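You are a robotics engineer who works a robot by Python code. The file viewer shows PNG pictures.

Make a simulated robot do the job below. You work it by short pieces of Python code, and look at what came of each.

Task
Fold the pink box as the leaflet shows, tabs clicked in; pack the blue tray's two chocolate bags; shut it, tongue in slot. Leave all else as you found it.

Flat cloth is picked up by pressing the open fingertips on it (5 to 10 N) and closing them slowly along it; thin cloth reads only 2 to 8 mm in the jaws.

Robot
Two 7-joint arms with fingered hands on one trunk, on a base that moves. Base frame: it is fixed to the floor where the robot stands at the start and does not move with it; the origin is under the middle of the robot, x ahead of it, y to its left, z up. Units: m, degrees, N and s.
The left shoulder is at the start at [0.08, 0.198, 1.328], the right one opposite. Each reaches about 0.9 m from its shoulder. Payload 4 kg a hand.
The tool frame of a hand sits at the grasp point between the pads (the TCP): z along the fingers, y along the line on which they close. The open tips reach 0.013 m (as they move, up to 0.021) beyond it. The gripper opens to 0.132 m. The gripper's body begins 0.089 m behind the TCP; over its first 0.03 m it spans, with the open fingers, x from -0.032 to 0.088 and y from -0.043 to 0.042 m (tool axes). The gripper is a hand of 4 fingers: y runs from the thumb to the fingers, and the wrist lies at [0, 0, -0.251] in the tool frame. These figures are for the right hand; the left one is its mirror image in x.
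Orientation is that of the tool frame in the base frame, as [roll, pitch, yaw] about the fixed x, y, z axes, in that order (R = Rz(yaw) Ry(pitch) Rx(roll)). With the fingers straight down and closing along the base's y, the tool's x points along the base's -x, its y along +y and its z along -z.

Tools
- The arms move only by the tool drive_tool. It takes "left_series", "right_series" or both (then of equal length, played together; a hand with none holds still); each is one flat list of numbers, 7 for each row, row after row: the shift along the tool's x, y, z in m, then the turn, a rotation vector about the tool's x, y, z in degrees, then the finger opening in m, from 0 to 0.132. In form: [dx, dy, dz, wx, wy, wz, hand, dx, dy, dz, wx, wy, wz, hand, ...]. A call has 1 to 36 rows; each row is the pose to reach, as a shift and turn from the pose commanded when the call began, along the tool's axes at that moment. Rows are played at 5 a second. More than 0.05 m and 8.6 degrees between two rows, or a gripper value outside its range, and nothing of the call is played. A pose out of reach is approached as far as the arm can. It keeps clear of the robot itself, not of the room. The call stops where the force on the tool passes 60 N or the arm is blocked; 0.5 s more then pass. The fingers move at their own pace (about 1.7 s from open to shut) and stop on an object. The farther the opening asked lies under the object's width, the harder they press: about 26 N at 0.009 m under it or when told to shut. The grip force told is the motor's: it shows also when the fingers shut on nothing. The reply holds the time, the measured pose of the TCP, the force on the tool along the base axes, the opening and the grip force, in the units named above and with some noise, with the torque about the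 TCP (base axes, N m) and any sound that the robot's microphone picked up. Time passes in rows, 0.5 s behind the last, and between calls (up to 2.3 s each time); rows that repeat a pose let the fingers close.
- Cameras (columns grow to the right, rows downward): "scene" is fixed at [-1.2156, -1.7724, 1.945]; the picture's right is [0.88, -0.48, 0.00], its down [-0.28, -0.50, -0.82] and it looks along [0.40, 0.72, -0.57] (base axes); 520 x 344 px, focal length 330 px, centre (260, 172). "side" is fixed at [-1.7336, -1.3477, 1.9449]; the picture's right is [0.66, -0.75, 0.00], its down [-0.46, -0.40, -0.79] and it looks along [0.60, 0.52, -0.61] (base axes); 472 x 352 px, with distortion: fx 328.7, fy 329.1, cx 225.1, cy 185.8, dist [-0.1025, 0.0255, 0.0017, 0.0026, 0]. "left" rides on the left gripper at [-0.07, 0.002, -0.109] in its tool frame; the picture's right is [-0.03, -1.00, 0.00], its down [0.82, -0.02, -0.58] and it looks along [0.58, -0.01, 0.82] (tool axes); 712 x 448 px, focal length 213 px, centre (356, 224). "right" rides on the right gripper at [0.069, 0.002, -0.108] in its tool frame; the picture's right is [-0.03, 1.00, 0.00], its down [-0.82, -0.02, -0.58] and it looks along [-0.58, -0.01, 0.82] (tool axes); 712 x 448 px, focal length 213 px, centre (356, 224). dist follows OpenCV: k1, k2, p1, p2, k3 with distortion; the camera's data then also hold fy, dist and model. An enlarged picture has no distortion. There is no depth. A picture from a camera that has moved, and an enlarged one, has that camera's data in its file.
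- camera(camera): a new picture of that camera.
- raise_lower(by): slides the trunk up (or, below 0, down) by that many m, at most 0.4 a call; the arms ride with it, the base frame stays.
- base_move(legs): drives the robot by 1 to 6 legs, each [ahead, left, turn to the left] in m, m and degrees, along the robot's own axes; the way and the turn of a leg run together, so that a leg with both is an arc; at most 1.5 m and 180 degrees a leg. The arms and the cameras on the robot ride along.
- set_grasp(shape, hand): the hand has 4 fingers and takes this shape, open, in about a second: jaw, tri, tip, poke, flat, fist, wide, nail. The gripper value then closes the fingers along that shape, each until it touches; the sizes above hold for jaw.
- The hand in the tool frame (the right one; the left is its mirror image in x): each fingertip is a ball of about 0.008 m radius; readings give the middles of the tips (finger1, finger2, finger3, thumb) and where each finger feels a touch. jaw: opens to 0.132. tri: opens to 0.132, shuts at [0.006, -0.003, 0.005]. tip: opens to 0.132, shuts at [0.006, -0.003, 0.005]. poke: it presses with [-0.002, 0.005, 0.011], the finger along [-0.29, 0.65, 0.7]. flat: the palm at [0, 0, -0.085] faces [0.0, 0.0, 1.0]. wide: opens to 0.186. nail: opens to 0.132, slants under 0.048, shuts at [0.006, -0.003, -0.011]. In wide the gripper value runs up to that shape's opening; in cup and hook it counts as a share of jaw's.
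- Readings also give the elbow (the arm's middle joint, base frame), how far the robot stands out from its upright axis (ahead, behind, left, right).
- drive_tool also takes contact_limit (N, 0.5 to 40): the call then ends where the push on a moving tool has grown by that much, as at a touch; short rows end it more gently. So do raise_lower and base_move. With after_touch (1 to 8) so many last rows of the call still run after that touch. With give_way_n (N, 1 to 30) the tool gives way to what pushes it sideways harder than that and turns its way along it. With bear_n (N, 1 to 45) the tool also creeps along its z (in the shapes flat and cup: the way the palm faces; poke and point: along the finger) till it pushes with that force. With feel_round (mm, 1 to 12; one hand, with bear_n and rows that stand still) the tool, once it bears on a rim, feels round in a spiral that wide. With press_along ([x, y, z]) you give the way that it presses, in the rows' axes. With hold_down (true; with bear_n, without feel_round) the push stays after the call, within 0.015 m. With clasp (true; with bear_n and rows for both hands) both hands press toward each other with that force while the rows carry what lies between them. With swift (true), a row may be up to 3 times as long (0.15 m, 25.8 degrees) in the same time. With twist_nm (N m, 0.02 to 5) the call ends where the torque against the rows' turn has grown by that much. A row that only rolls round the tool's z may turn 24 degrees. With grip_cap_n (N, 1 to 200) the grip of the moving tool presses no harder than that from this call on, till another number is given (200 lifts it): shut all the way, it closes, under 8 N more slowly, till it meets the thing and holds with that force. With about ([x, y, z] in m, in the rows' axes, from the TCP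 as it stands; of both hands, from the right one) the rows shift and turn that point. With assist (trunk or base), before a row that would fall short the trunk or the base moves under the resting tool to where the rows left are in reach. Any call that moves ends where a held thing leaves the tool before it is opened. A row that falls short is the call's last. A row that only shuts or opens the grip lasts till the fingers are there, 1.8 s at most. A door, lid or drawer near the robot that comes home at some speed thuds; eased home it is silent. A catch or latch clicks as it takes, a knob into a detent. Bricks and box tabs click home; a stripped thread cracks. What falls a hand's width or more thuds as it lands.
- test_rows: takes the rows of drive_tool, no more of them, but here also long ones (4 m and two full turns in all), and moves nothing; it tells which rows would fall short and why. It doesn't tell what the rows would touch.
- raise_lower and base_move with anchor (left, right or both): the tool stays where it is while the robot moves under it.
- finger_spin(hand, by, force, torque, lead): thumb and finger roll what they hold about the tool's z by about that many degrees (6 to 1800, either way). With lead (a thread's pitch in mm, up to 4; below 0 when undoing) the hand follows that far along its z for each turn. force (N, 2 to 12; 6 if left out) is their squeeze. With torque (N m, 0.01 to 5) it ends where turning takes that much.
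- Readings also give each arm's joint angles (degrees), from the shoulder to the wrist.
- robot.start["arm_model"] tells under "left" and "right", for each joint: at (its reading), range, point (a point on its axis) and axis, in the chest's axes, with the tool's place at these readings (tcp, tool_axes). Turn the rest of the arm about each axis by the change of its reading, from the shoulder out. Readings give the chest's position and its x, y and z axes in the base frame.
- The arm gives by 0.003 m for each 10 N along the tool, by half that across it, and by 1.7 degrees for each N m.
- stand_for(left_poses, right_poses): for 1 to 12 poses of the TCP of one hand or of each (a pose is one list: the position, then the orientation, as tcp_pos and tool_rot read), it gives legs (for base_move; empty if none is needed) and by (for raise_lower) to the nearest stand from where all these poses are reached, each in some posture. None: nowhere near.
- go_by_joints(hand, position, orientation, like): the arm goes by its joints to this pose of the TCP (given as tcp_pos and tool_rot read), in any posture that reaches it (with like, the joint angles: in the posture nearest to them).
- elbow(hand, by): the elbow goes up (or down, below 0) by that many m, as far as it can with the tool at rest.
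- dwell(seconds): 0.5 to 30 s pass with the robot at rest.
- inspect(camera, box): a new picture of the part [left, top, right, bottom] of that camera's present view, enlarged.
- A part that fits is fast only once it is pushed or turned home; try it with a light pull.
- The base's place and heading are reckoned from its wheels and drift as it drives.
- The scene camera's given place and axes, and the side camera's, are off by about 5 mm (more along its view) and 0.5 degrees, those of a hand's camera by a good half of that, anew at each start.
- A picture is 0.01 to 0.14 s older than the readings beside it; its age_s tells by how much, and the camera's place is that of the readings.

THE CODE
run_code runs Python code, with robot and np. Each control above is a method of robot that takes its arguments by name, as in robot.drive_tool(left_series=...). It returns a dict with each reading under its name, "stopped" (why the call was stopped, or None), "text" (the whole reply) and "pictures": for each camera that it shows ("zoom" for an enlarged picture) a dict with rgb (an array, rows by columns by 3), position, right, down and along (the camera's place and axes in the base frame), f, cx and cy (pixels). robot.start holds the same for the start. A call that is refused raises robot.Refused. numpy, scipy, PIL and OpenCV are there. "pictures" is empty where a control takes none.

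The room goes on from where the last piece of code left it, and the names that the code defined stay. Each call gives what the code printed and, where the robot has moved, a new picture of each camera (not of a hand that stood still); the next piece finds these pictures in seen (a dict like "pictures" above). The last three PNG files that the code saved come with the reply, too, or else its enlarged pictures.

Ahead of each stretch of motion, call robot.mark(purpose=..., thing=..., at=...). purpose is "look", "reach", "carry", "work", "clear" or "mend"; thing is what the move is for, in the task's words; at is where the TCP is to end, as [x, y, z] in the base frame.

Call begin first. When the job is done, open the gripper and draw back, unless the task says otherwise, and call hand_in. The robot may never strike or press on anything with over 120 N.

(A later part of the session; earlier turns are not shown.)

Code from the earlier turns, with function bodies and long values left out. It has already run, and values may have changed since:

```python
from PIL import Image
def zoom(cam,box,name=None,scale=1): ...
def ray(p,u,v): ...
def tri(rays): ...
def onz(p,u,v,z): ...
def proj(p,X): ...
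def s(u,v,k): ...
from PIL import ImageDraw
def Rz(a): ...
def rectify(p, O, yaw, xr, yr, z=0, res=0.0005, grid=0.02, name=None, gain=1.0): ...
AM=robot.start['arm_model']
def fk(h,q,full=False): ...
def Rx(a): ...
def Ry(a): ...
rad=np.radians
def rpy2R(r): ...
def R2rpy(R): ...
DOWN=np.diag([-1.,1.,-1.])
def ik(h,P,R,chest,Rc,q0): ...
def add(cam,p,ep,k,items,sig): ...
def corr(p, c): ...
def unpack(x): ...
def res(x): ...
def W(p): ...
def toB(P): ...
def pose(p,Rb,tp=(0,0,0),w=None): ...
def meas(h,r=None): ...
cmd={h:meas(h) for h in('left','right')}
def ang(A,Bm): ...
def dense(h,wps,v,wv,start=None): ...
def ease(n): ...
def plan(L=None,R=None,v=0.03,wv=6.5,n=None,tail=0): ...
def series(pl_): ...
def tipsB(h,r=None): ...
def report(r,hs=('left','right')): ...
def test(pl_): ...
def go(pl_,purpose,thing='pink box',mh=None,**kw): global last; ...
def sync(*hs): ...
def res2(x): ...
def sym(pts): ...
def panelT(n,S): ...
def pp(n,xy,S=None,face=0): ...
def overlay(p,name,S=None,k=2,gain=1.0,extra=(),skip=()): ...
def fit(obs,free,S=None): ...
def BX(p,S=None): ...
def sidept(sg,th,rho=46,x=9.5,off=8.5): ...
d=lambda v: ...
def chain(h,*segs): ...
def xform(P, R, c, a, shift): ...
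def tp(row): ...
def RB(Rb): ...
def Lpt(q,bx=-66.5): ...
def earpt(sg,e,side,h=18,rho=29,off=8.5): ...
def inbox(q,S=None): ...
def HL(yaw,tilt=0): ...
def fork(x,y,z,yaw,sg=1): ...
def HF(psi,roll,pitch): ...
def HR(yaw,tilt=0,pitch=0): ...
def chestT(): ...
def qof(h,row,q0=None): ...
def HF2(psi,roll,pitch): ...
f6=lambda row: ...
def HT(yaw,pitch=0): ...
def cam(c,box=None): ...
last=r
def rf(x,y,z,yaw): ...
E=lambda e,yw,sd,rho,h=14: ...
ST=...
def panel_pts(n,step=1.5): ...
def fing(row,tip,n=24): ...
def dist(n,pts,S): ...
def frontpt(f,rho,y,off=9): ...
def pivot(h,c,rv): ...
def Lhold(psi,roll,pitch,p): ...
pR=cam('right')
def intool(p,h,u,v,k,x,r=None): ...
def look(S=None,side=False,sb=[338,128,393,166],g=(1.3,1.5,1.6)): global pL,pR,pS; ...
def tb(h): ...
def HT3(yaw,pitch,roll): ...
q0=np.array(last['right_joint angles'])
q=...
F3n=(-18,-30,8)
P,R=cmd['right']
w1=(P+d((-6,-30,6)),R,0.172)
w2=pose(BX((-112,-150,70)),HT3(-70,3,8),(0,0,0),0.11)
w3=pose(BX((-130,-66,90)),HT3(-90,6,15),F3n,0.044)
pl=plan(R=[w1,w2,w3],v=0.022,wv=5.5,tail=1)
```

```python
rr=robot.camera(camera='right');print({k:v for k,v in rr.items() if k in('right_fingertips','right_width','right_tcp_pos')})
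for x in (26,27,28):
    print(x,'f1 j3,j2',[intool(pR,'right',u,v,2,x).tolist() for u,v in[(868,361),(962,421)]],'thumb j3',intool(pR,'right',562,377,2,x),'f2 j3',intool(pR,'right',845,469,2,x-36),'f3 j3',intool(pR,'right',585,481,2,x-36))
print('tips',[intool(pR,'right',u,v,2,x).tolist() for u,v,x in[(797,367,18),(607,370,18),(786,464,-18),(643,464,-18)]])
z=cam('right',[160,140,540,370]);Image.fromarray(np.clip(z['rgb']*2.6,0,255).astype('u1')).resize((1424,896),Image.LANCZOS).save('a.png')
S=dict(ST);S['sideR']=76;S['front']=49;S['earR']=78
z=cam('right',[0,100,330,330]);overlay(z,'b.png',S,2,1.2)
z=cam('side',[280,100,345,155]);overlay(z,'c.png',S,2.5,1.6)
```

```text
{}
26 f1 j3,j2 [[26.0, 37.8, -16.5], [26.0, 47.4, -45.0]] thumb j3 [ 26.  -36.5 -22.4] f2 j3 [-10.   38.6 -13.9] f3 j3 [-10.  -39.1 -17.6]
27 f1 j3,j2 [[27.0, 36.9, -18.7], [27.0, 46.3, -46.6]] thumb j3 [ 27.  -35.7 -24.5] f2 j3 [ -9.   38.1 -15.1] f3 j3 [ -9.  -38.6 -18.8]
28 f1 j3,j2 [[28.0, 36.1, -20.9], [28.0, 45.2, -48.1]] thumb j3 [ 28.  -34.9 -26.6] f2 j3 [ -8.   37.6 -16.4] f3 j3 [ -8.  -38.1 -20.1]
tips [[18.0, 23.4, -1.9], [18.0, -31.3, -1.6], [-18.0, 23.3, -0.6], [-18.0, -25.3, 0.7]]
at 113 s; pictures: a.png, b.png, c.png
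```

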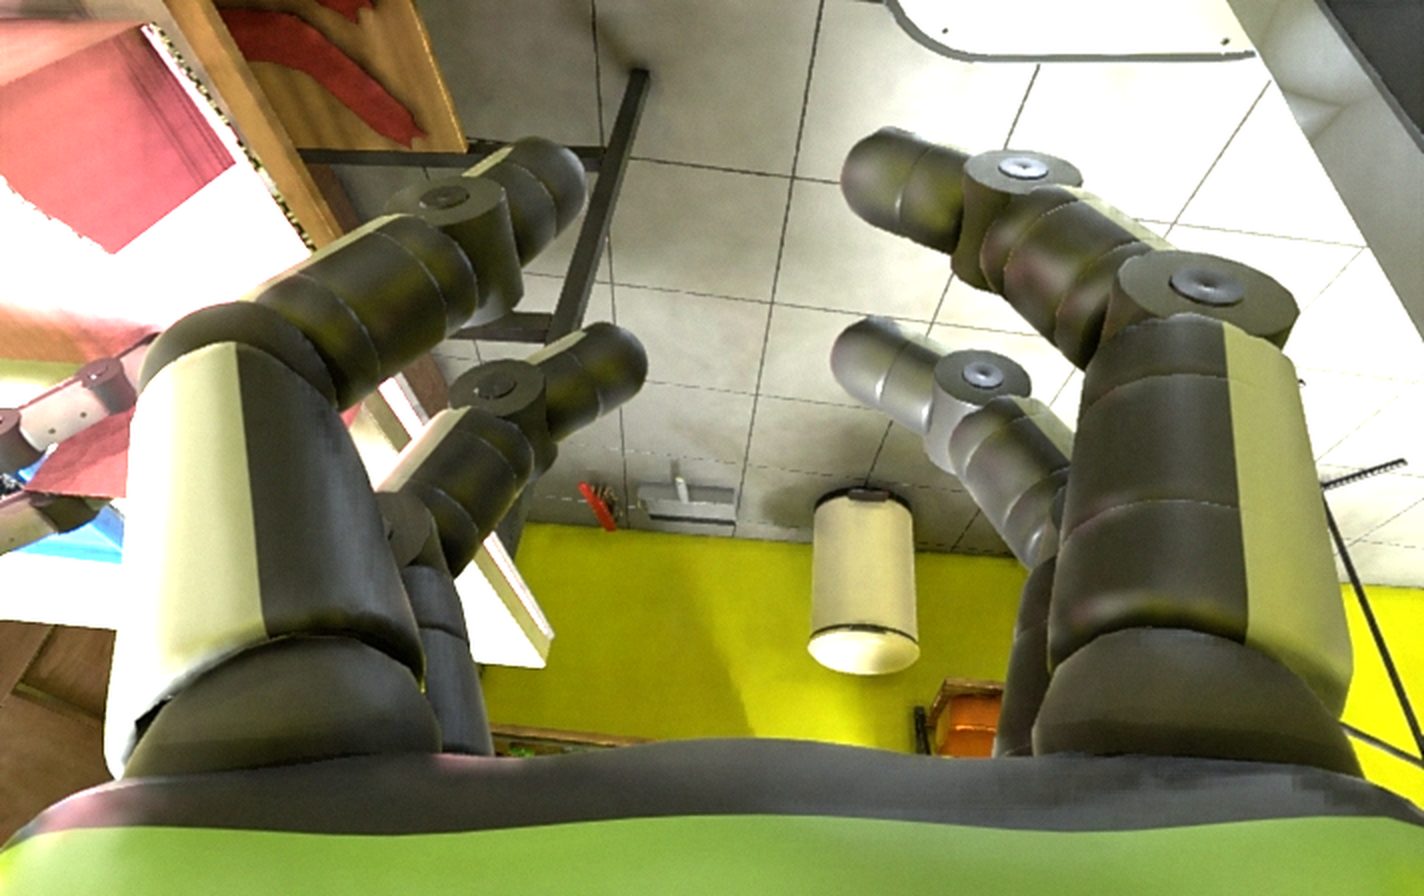

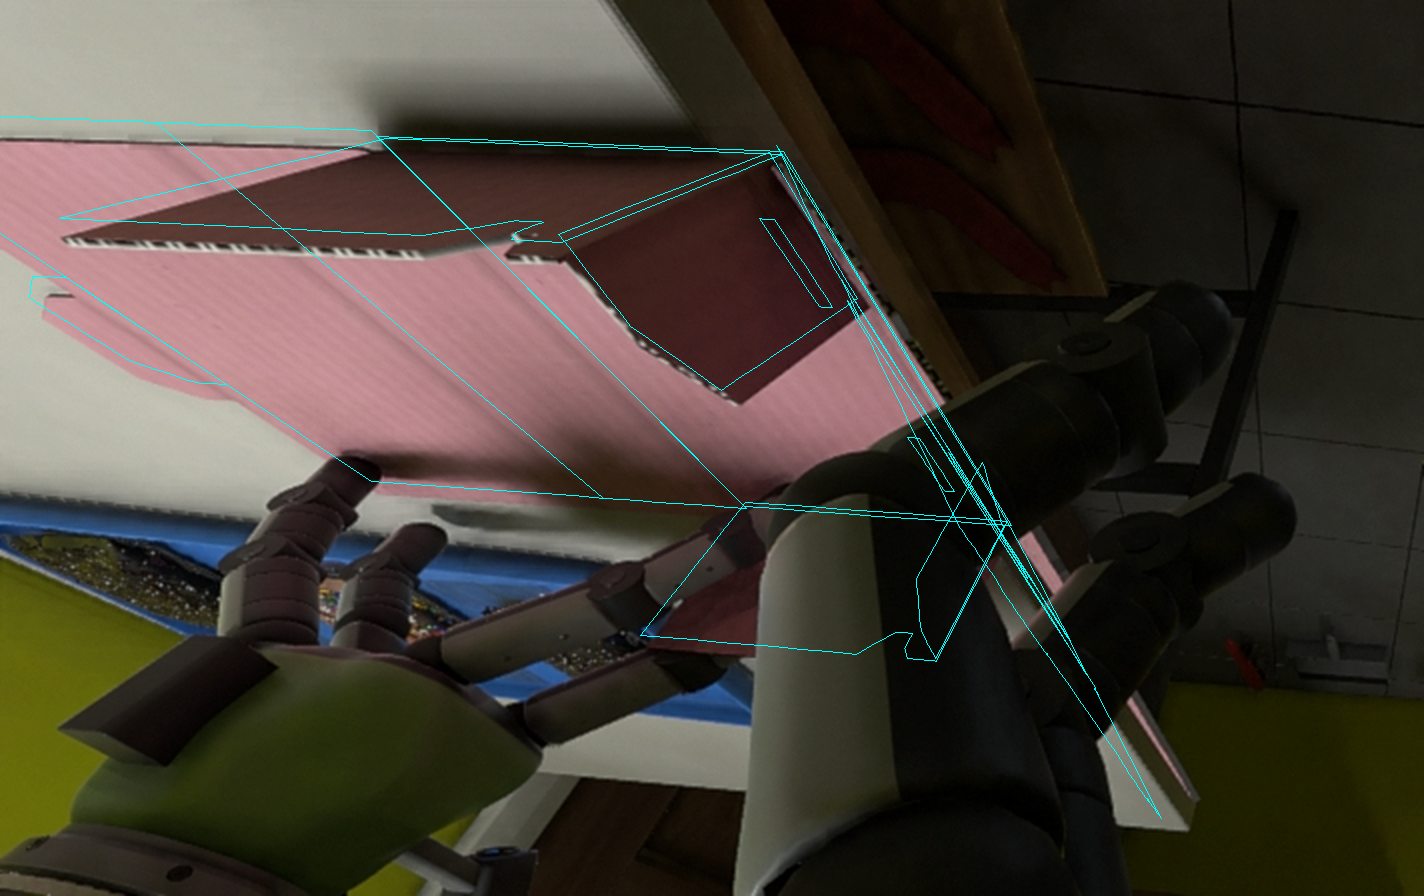

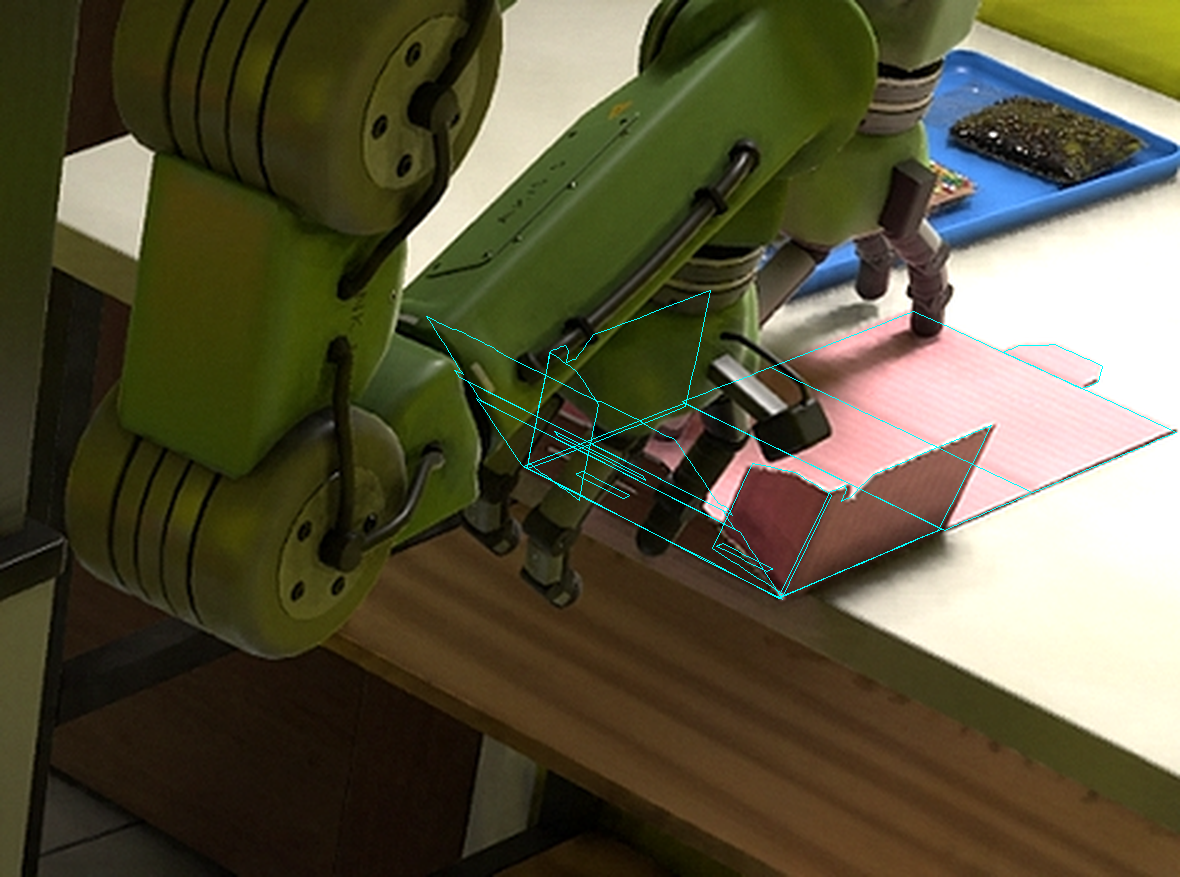

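```python
ST.update(sideR=76,front=45,earR=78)
def marks(p,name,k=2.5,g=2.2,h='right'):
    I=Image.fromarray(np.clip(p['rgb']*g,0,255).astype('u1')).resize((int(p['rgb'].shape[1]*k),int(p['rgb'].shape[0]*k)),Image.LANCZOS);D_=ImageDraw.Draw(I)
    for t in tipsB(h):
        X=W(t);u=(proj(p,X)+.5)*k-.5;rad_=0.008*p['f']/((X-p['position'])@p['along'])*k
        D_.ellipse([u[0]-rad_,u[1]-rad_,u[0]+rad_,u[1]+rad_],outline=(0,255,255))
    I.save(name)
marks(cam('scene',[340,135,375,165]),'a.png');marks(cam('side',[295,125,330,150]),'b.png')
def prof(w):
    e=(w-0.044)*500
    J=[(-25-e,4,8),(-38.6-0.75*e,-16,9),(-48-0.6*e,-45,10),(-28,-95,11)]
    return np.array([np.array(a)+(np.array(b)-np.array(a))*t for a,b in zip(J,J[1:]) for t in np.linspace(0,1,15)])
FAM=np.array([(-45,45,0,0),(-20,64,4,2),(0,72,12,6),(25,80,23,12),(50,86,35,19),(75,89,48,28),(95,90,58,37),(115,90,69,46),(135,90,80,55),(160,90,90,70),(180,90,90,90)])
def flap(phi):
    f,s_,i_=[np.interp(phi,FAM[:,0],FAM[:,j]) for j in(1,2,3)]
    u=lambda a:np.array([np.sin(rad(a)),np.cos(rad(a))])
    p1=np.array([0,-1.25])+63*u(f-90);p2=p1+17.6*u(f-90+s_);return p1,p2,u(f-90+s_+i_)
def segd(Q,a,b):
    t=np.clip((Q-a)@(b-a)/((b-a)@(b-a)),0,1);return np.linalg.norm(Q-a-t[:,None]*(b-a),axis=1),t
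def ballfor(phi,rho,pitch,roll,w=0.056):
    p1,p2,u=flap(phi);n=np.array([-u[1],u[0]]);pr=prof(w);R_=Ry(rad(-pitch))@Rx(rad(roll))@Rz(rad(90))@DOWN
    rel=(np.c_[0*pr[:,0],pr[:,:2]-pr[0,:2]]@R_.T)[:,[0,2]]
    for off in np.arange(60,0,-0.1):
        A=p2+rho*u+off*n;dd,t=segd(A+rel,p2,p2+60.4*u);c=dd-pr[:,2]-1.25
        if c.min()<=0: break
    k=c.argmin();B=A+(R_@np.array([0,-2*pr[0,0],0]))[[0,2]]
    cb=min(segd(B[None],np.array([0,-1.25]),p1)[0][0],segd(B[None],p1,p2)[0][0])-9.25
    return A,k,t[k]*60.4,B,cb
SCH=[(-45,22,8),(-32,15,10),(-18,14,12),(-3,19,14),(12,26,15),(30,32,15),(50,36,15),(65,35.5,15),(80,34,15),(95,32,15),(108,30.2,15),(122,28.2,15),(135,26.4,15)]
for phi,rho,p_ in SCH: print(phi,[np.round(a,1) for a in ballfor(phi,rho,p_,15)])
```

```text
-45 [array([-114.4,   29.4]), np.int64(34), np.float64(60.4), array([-175.8,   20.8]), np.float64(114.6)]
-32 [array([-94.5,  52.3]), np.int64(29), np.float64(51.2), array([-155.6,   41.6]), np.float64(102.9)]
-18 [array([-72.1,  74.3]), np.int64(29), np.float64(58.9), array([-132.7,   61.4]), np.float64(91.1)]
-3 [array([-45.5,  93.5]), np.int64(25), np.float64(60.4), array([-105.6,   78.5]), np.float64(73.1)]
12 [array([-21. , 105.4]), np.int64(14), np.float64(48.7), array([-80.9,  89.3]), np.float64(58.2)]
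30 [array([  3.4, 110.2]), np.int64(0), np.float64(32.0), array([-56.5,  94.1]), np.float64(45.1)]
50 [array([ 26.3, 106.9]), np.int64(0), np.float64(36.0), array([-33.6,  90.8]), np.float64(30.8)]
65 [array([37.3, 98.4]), np.int64(0), np.float64(35.5), array([-22.6,  82.4]), np.float64(19.5)]
80 [array([44.5, 88.1]), np.int64(0), np.float64(34.0), array([-15.4,  72. ]), np.float64(8.6)]
95 [array([47.6, 77.5]), np.int64(0), np.float64(32.0), array([-12.3,  61.4]), np.float64(3.0)]
108 [array([47.5, 68.6]), np.int64(0), np.float64(30.2), array([-12.4,  52.5]), np.float64(3.1)]
122 [array([45.6, 59.8]), np.int64(0), np.float64(28.2), array([-14.3,  43.8]), np.float64(5.0)]
135 [array([42.5, 52.6]), np.int64(0), np.float64(26.4), array([-17.4,  36.6]), np.float64(8.1)]
at 113 s; pictures: a.png, b.png
```

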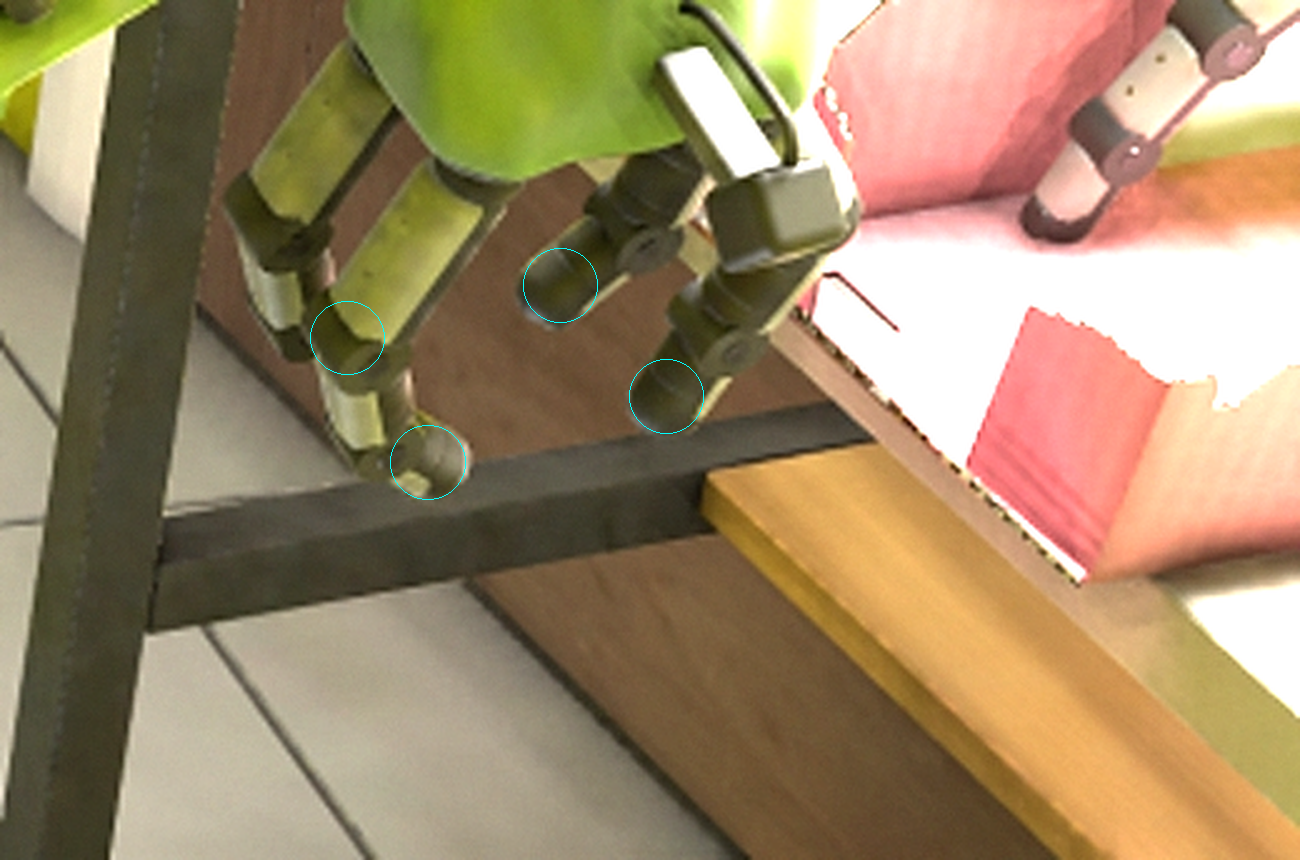

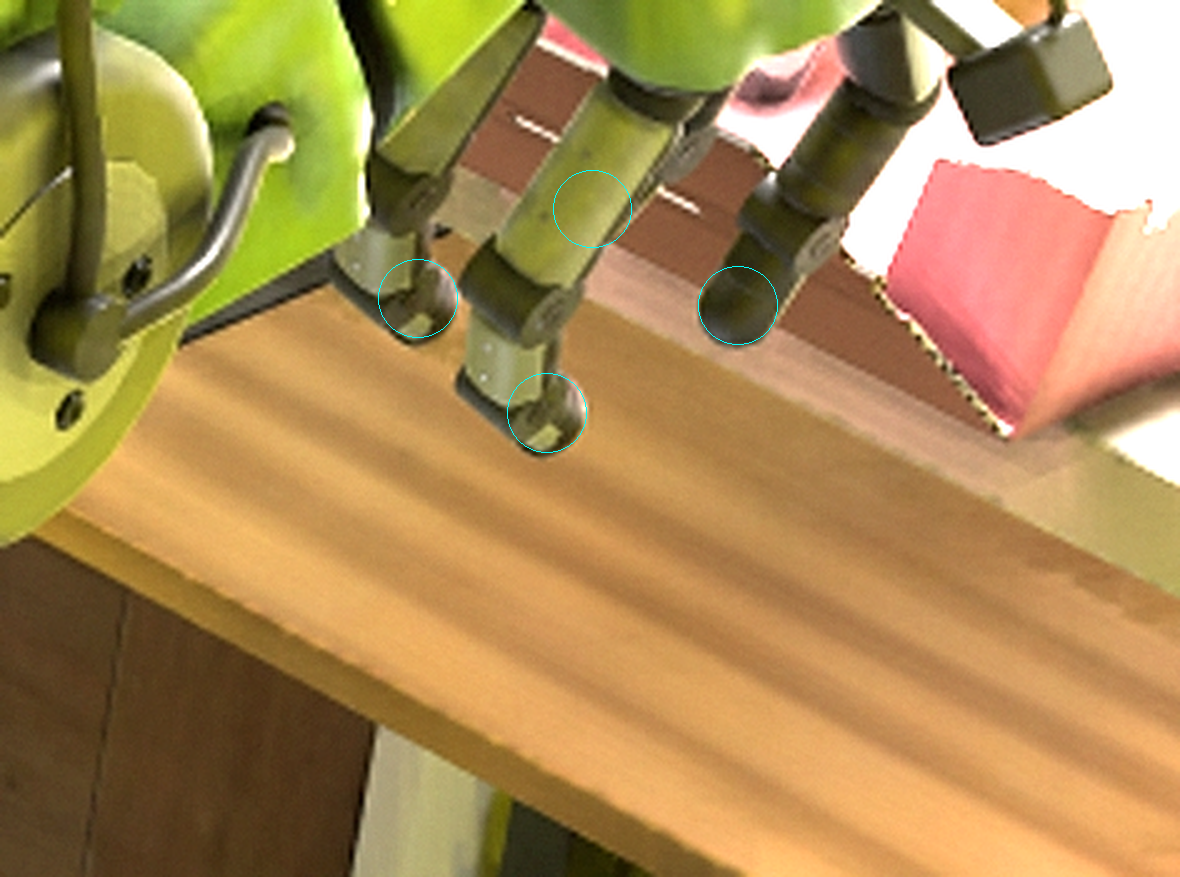

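```python
F3w=(-18,-31,4.5)
SCH=[(-32,15,9,6,-61),(-18,15,11,6,-61),(-3,20,13,8,-62),(12,26,15,10,-64),(30,32,15,13,-66),(50,36,15,15,-68),(65,35.5,15,15,-68),(80,34,15,15,-68),(95,32,15,15,-68)]
wps=[pose(BX((-133,-63,62)),HT3(-90,6,11),F3w,0.05),pose(BX((-126,-62,44)),HT3(-90,7,8),F3w,0.056),pose(BX((-112,-61,41)),HT3(-90,8,6),F3w,0.056)]
for phi,rho,p_,ro,y in SCH:
    A=ballfor(phi,rho,p_,ro)[0];wps.append(pose(BX((A[0],y,A[1])),HT3(-90,p_,ro),F3w,0.056))
Pn,Rn,_=pivot('left',BX((170,58.5,7)),np.array([-1.5,0,0]))
pl=plan(R=wps,L=[(Pn+d((0,0,-1.5)),Rn,0.172)],v=0.012,wv=4,tail=2);print(len(pl['right']))
q=None;mx=0
for row in pl['right']:
    q,e=qof('right',row,q);mx=max(mx,e)
print(mx,np.round(q))
rt=robot.test_rows(**series({'right':pl['right']}));print(rt['text'][:600])
```

```text
26
4.940410886117361e-05 [ -0. -18.  29. 103. 153. 121. -37.]
every row is in reach
right fingertips at the last pose, as now bent (base frame): [[0.272, -0.559, 0.854], [0.277, -0.525, 0.864], [0.324, -0.536, 0.877], [0.325, -0.572, 0.869]]
at 113 s; pictures: scene, side
```

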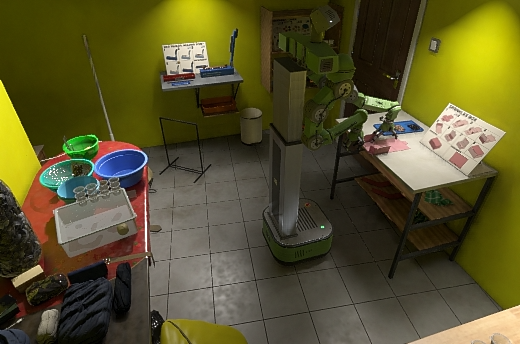

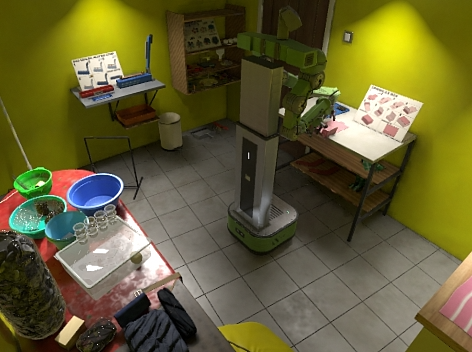

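```python
pl['right']=[(a,b,0.056) for a,b,_ in pl['right']]
r=go(pl,'work',mh='right');tb('right');tb('left')
ST.update(front=90,strip=58,inner=37,earR=88,earL=88,sideL=90)
look(sb=[338,122,393,162],g=(1.4,1.5,1.8))
```

```text
stopped: None clock 118.8
   left_force: [0.2, 2.2, 15.1]
   left_mean force: [0.17, 2.36, 14.45]
   left_wrist_torque: [-0.19, 0.27, 0.05]
   left_width: 0.1725
   left_finger_force: 0.0
   left_touch: [-, [0.0197, 0.0942, -0.003], [0.0188, -0.0943, -0.0033], -]
   left_joint angles: [-20.9, 47.8, 5.3, 25.8, 143.8, 97.3, -9.7]
   right_force: [-0.8, 0.6, 1.6]
   right_mean force: [-0.14, 0.12, 1.41]
   right_wrist_torque: [0.02, -0.06, 0.04]
   right_width: 0.0567
   right_finger_force: 0.1
   right_touch: [-, -, [-0.0143, -0.0389, 0.0151], -]
   right_joint angles: [-0.1, -18.5, 29.1, 103.6, 152.8, 121.5, -37.0]
   left joints allow a turn about the tool's z of: [170.0, -180.0]
   right joints allow a turn about the tool's z of: [210.0, -130.0]
left tcpB [104.5  70.9   1.2] err [ 1.9 -0.5  5.9] 0.67 tipsB [[10.7, 89.9, 11.1], [10.3, 54.4, 6.8], [198.9, 49.9, 7.1], [198.9, 85.2, 12.1]]
right tcpB [-57.3 -88.2  70. ] err [-1.1  0.1  0.9] 0.31 tipsB [[-90.3, -103.0, 51.7], [-91.6, -68.4, 60.9], [-20.3, -70.1, 79.5], [-19.9, -105.2, 69.7]]
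right tips box [[-16.0, -102.2, 51.7], [-18.3, -67.6, 60.9], [53.1, -67.3, 79.5], [54.5, -102.4, 69.7]] tool [[17.6, 36.2, 4.7], [-18.2, 36.1, 4.6], [-18.5, -37.6, 5.4], [17.9, -36.5, 5.7]]
left tips box [[79.6, 93.5, 11.1], [80.3, 57.9, 6.8], [268.9, 58.8, 7.1], [267.9, 94.0, 12.1]] tool [[-17.6, 94.3, -7.9], [18.2, 93.7, -7.9], [17.7, -94.9, -8.1], [-17.9, -94.0, -8.8]]
at 119 s; pictures: scene, right, side, a.png, b.png, c.png
```

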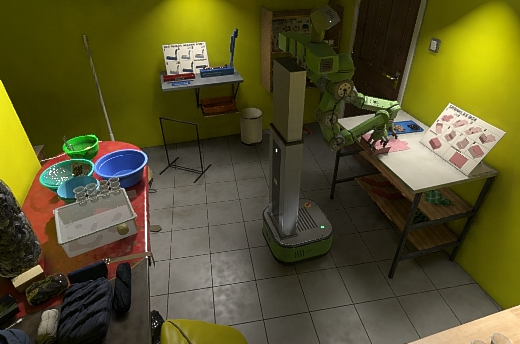

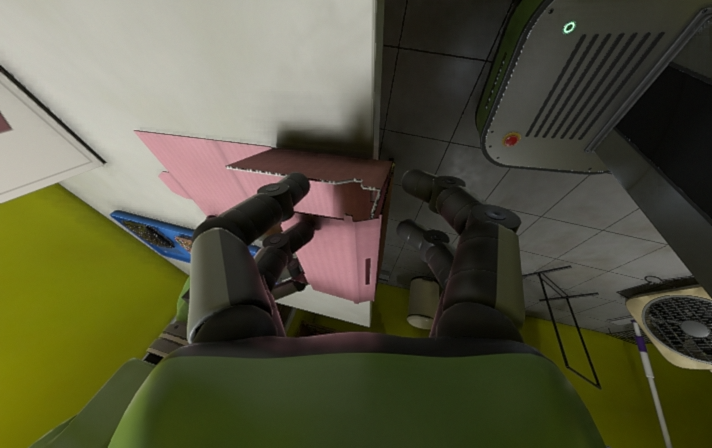

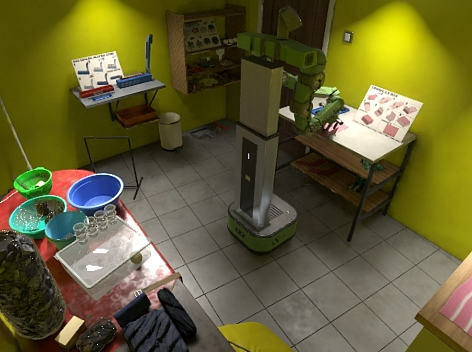

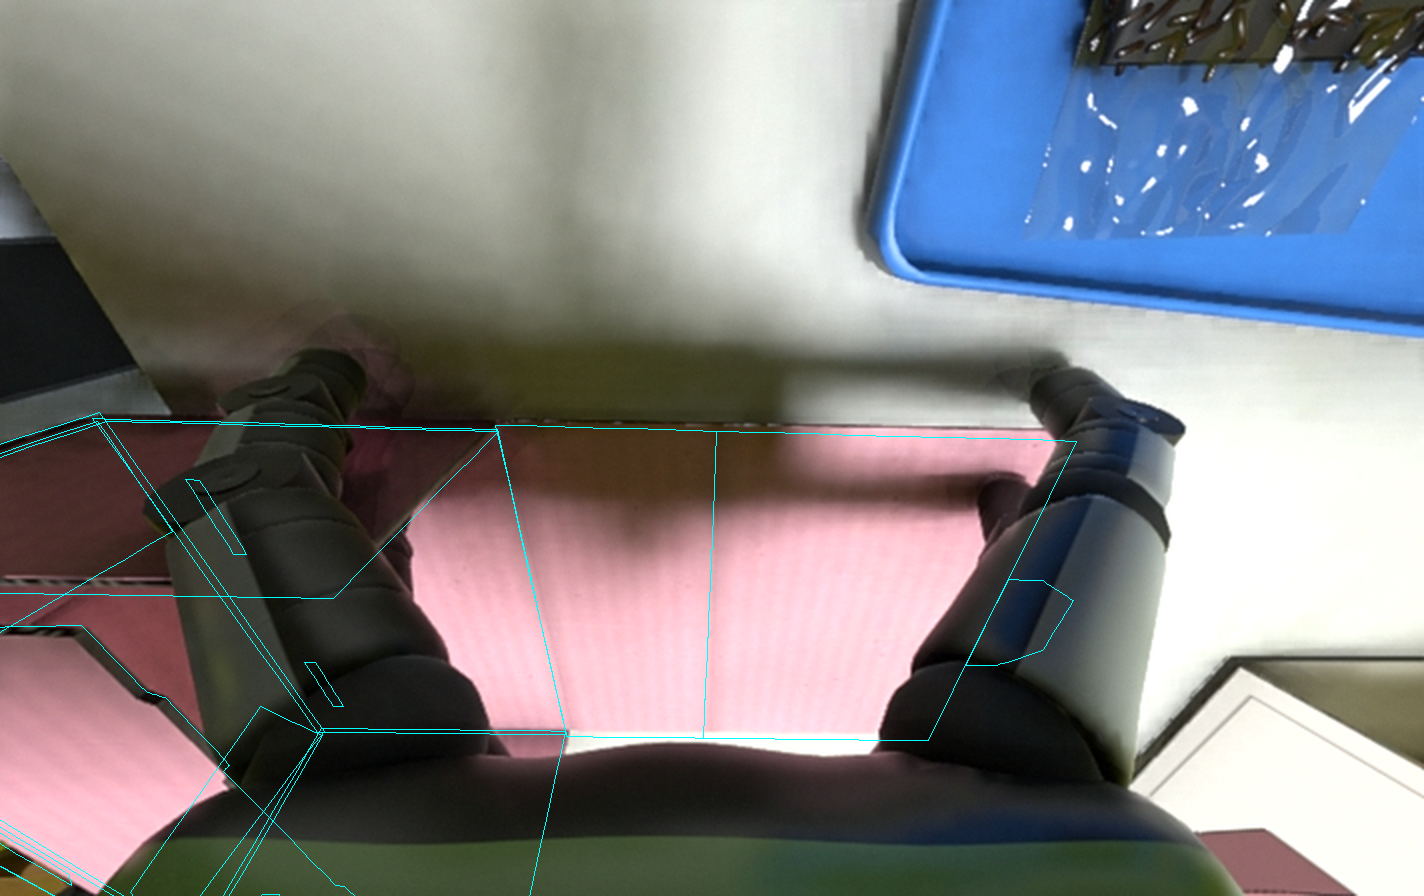

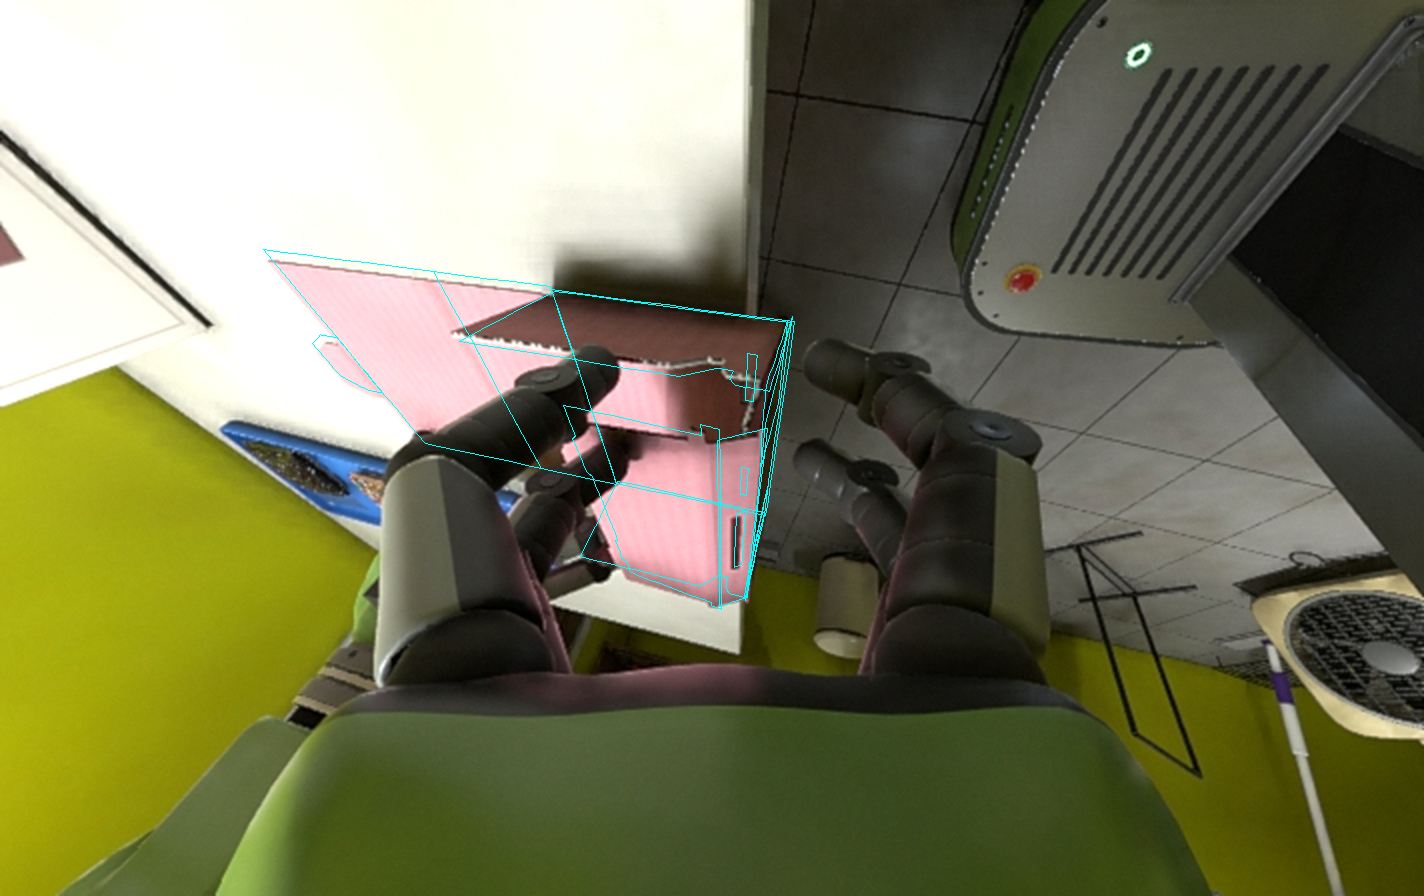

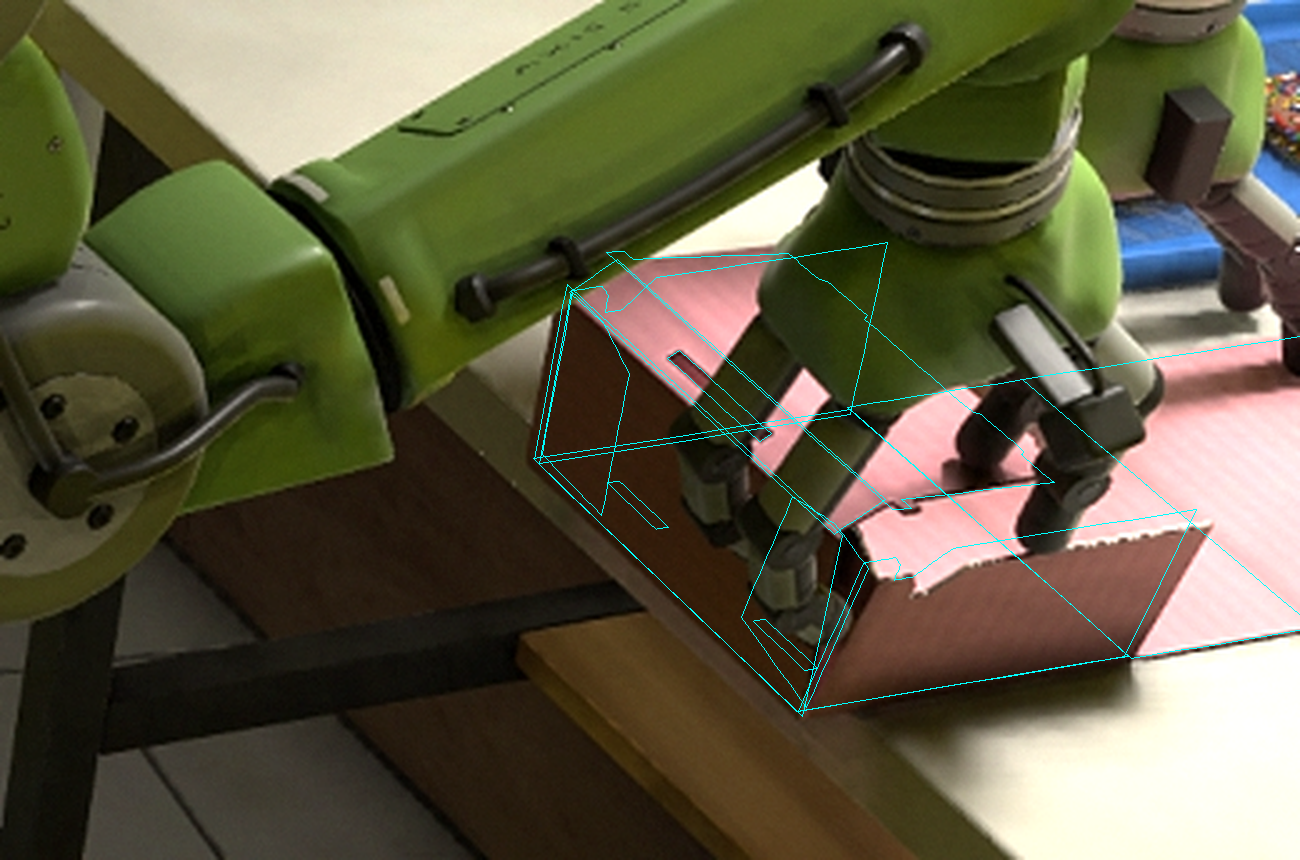

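```python
zR=cam('right',[200,130,440,310]);zS=cam('scene',[360,136,385,160]);zD=cam('side',[305,122,340,150])
S=dict(ST);S.update(sideR=69,yaw=-1.0,y=-1.3,x=-71.8,sideL=88)
overlay(zR,'a.png',S,2,1.3);overlay(zS,'b.png',S,2.5,1.8);overlay(zD,'c.png',S,2.5,1.6)
```

```text
at 119 s; pictures: a.png, b.png, c.png
```

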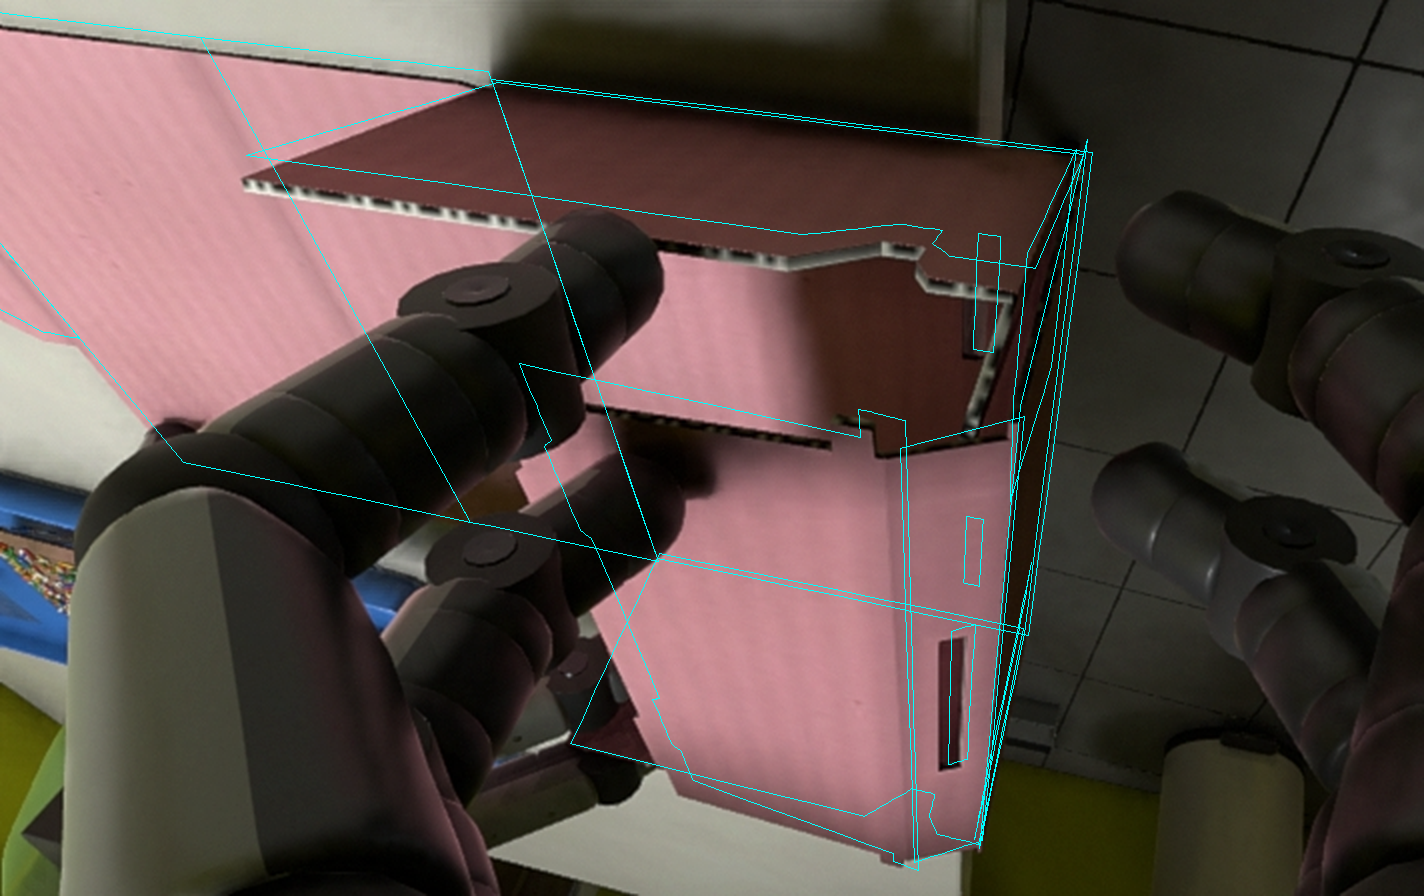

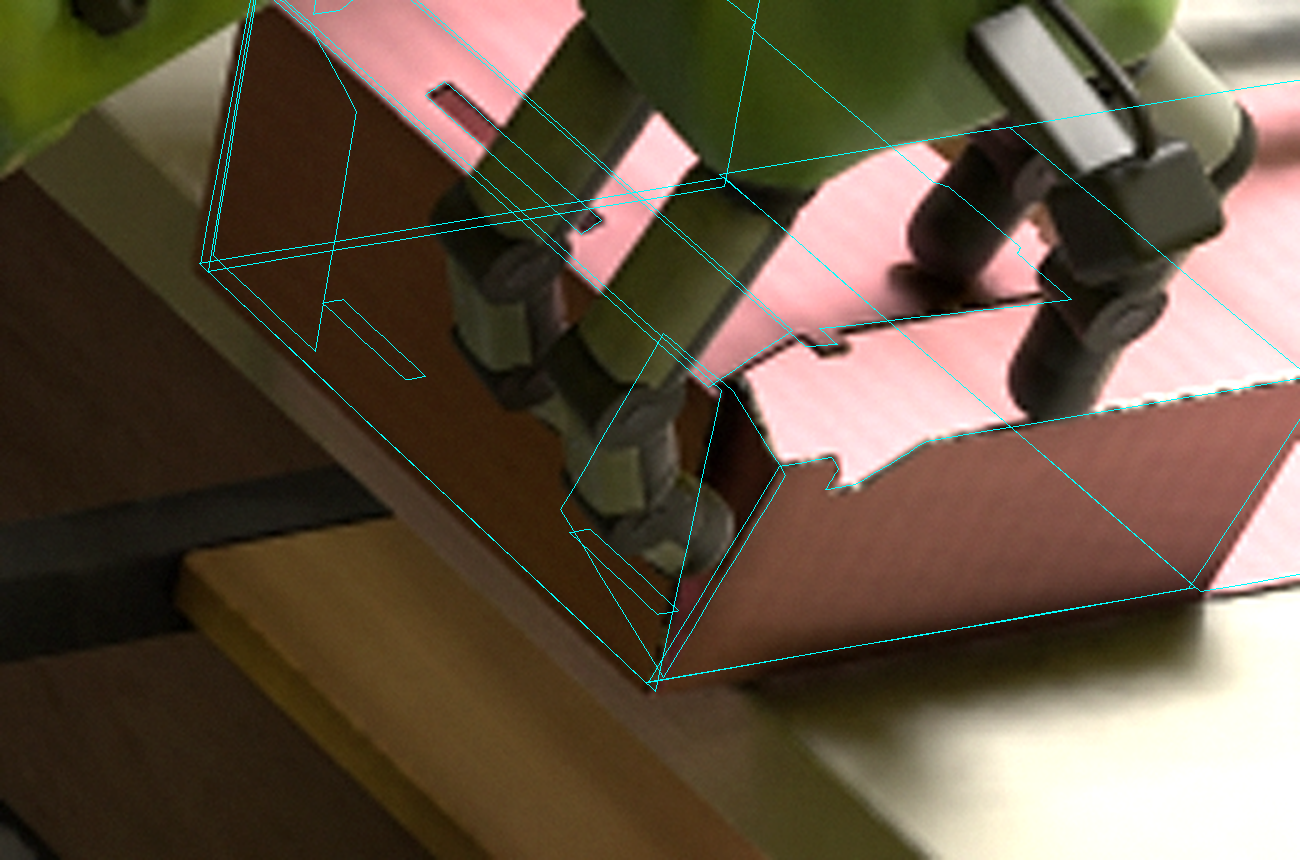

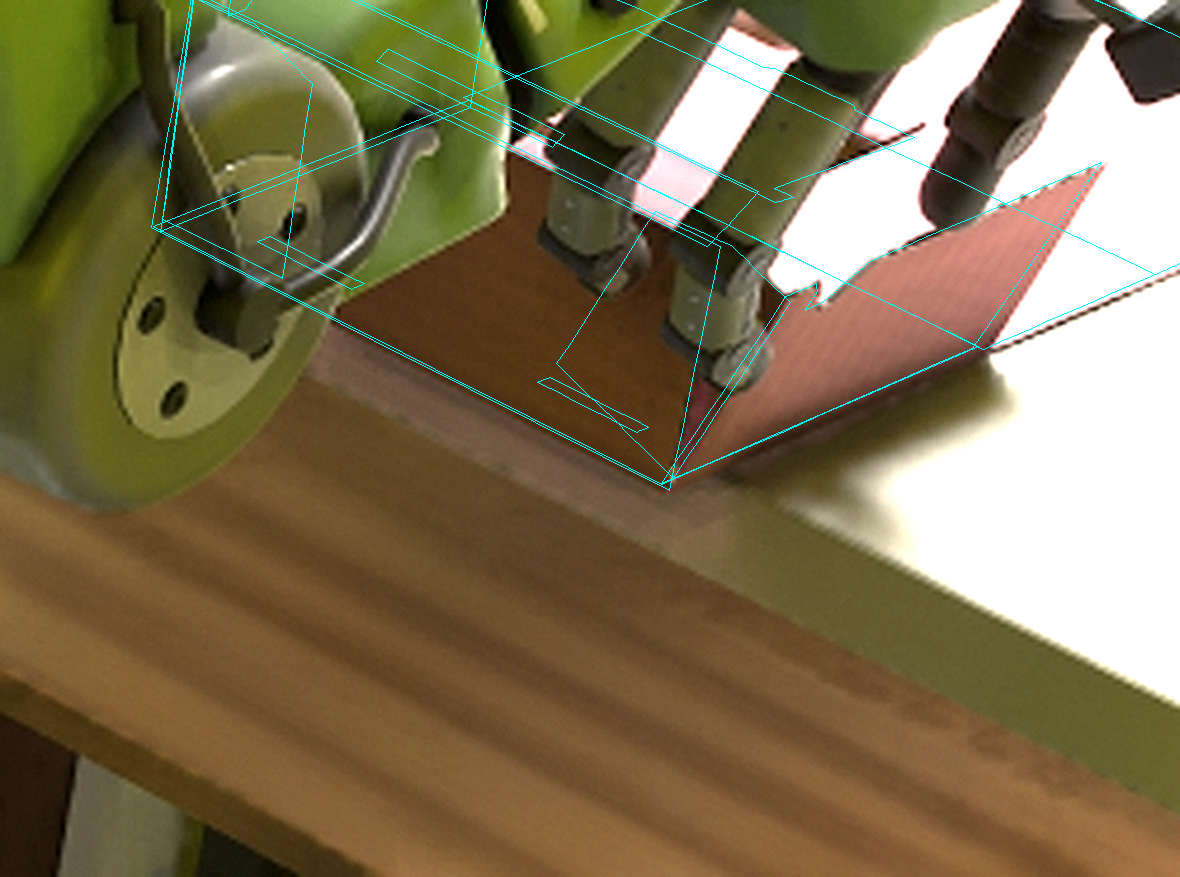

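```python
ST.update(S);F3w=(-18.3,-37.3,5.4)
def Apt(phi,rho):
    p1,p2,u=flap(phi);return p2+rho*u+9.25*np.array([-u[1],u[0]])
wps=[]
for phi,rho,y in[(99,36.2,-72.5),(107,35,-73.8),(113,34.2,-70),(120,33.2,-62),(127,32.2,-55.5),(132,31.5,-52.8)]:
    A=Apt(phi,rho);print(np.round(A,1));wps.append(pose(BX((A[0]+1.1,y,A[1]-0.9)),HT3(-90,15,15),F3w,0.056))
pl=plan(R=wps,v=0.006,wv=3,tail=2);print(len(pl['right']))
r=go(pl,'work');tb('right');tb('left')
ST.update(strip=78,inner=54,sideR=88)
zR=cam('right',[200,130,440,310]);zS=cam('scene',[358,134,387,160]);pL=cam('left')
overlay(zR,'a.png',ST,2,1.3);overlay(zS,'b.png',ST,2.5,1.8);overlay(pL,'c.png',ST,2,1.5)
```

```text
[52.5 74. ]
[52.1 67.9]
[51.4 63.5]
[50.1 58.7]
[48.3 54.1]
[46.8 51.1]
11
stopped: None clock 121.0
   left_force: [1.7, 2.5, 14.5]
   left_mean force: [0.81, 2.31, 15.08]
   left_wrist_torque: [-0.21, 0.24, -0.08]
   left_width: 0.1724
   left_finger_force: 0.1
   left_touch: [-, [0.019, 0.0944, -0.0026], [0.0186, -0.0938, -0.0014], -]
   left_joint angles: [-20.9, 47.3, 5.7, 26.2, 143.7, 97.5, -9.9]
   right_force: [0.9, -2.6, 2.3]
   right_mean force: [0.68, -2.81, 2.51]
   right_wrist_torque: [-0.02, -0.1, -0.09]
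   right_width: 0.056
   right_finger_force: 0.0
   right_touch: [-, -, [-0.0168, -0.0314, 0.0108], [0.0132, -0.0363, 0.008]]
   right_joint angles: [-2.8, -18.7, 25.5, 102.8, 156.3, 113.7, -31.7]
   right joints allow a turn about the tool's z of: [200.0, -140.0]
left tcpB [104.7  70.8   1.3] err [ 2.2 -0.6  6. ] 0.78 tipsB [[10.9, 89.9, 11.1], [10.5, 54.4, 6.8], [198.0, 49.3, 7.4], [199.2, 84.9, 12.3]]
right tcpB [-62.5 -74.3  42.3] err [-1.2 -0.9  1.3] 0.55 tipsB [[-95.5, -89.2, 24.0], [-96.9, -54.6, 33.1], [-26.6, -56.1, 51.2], [-25.1, -91.1, 42.0]]
right tips box [[-22.1, -88.3, 24.0], [-24.2, -53.7, 33.1], [46.2, -54.0, 51.2], [48.3, -89.0, 42.0]] tool [[17.6, 36.2, 4.7], [-18.2, 36.1, 4.6], [-18.3, -36.5, 5.7], [17.9, -36.5, 5.7]]
left tips box [[81.1, 92.7, 11.1], [81.4, 57.1, 6.8], [268.9, 55.3, 7.4], [269.4, 90.9, 12.3]] tool [[-17.6, 94.3, -7.9], [18.2, 93.7, -7.9], [18.0, -93.8, -8.2], [-17.9, -94.0, -8.8]]
at 121 s; pictures: scene, right, side, a.png, b.png, c.png
```

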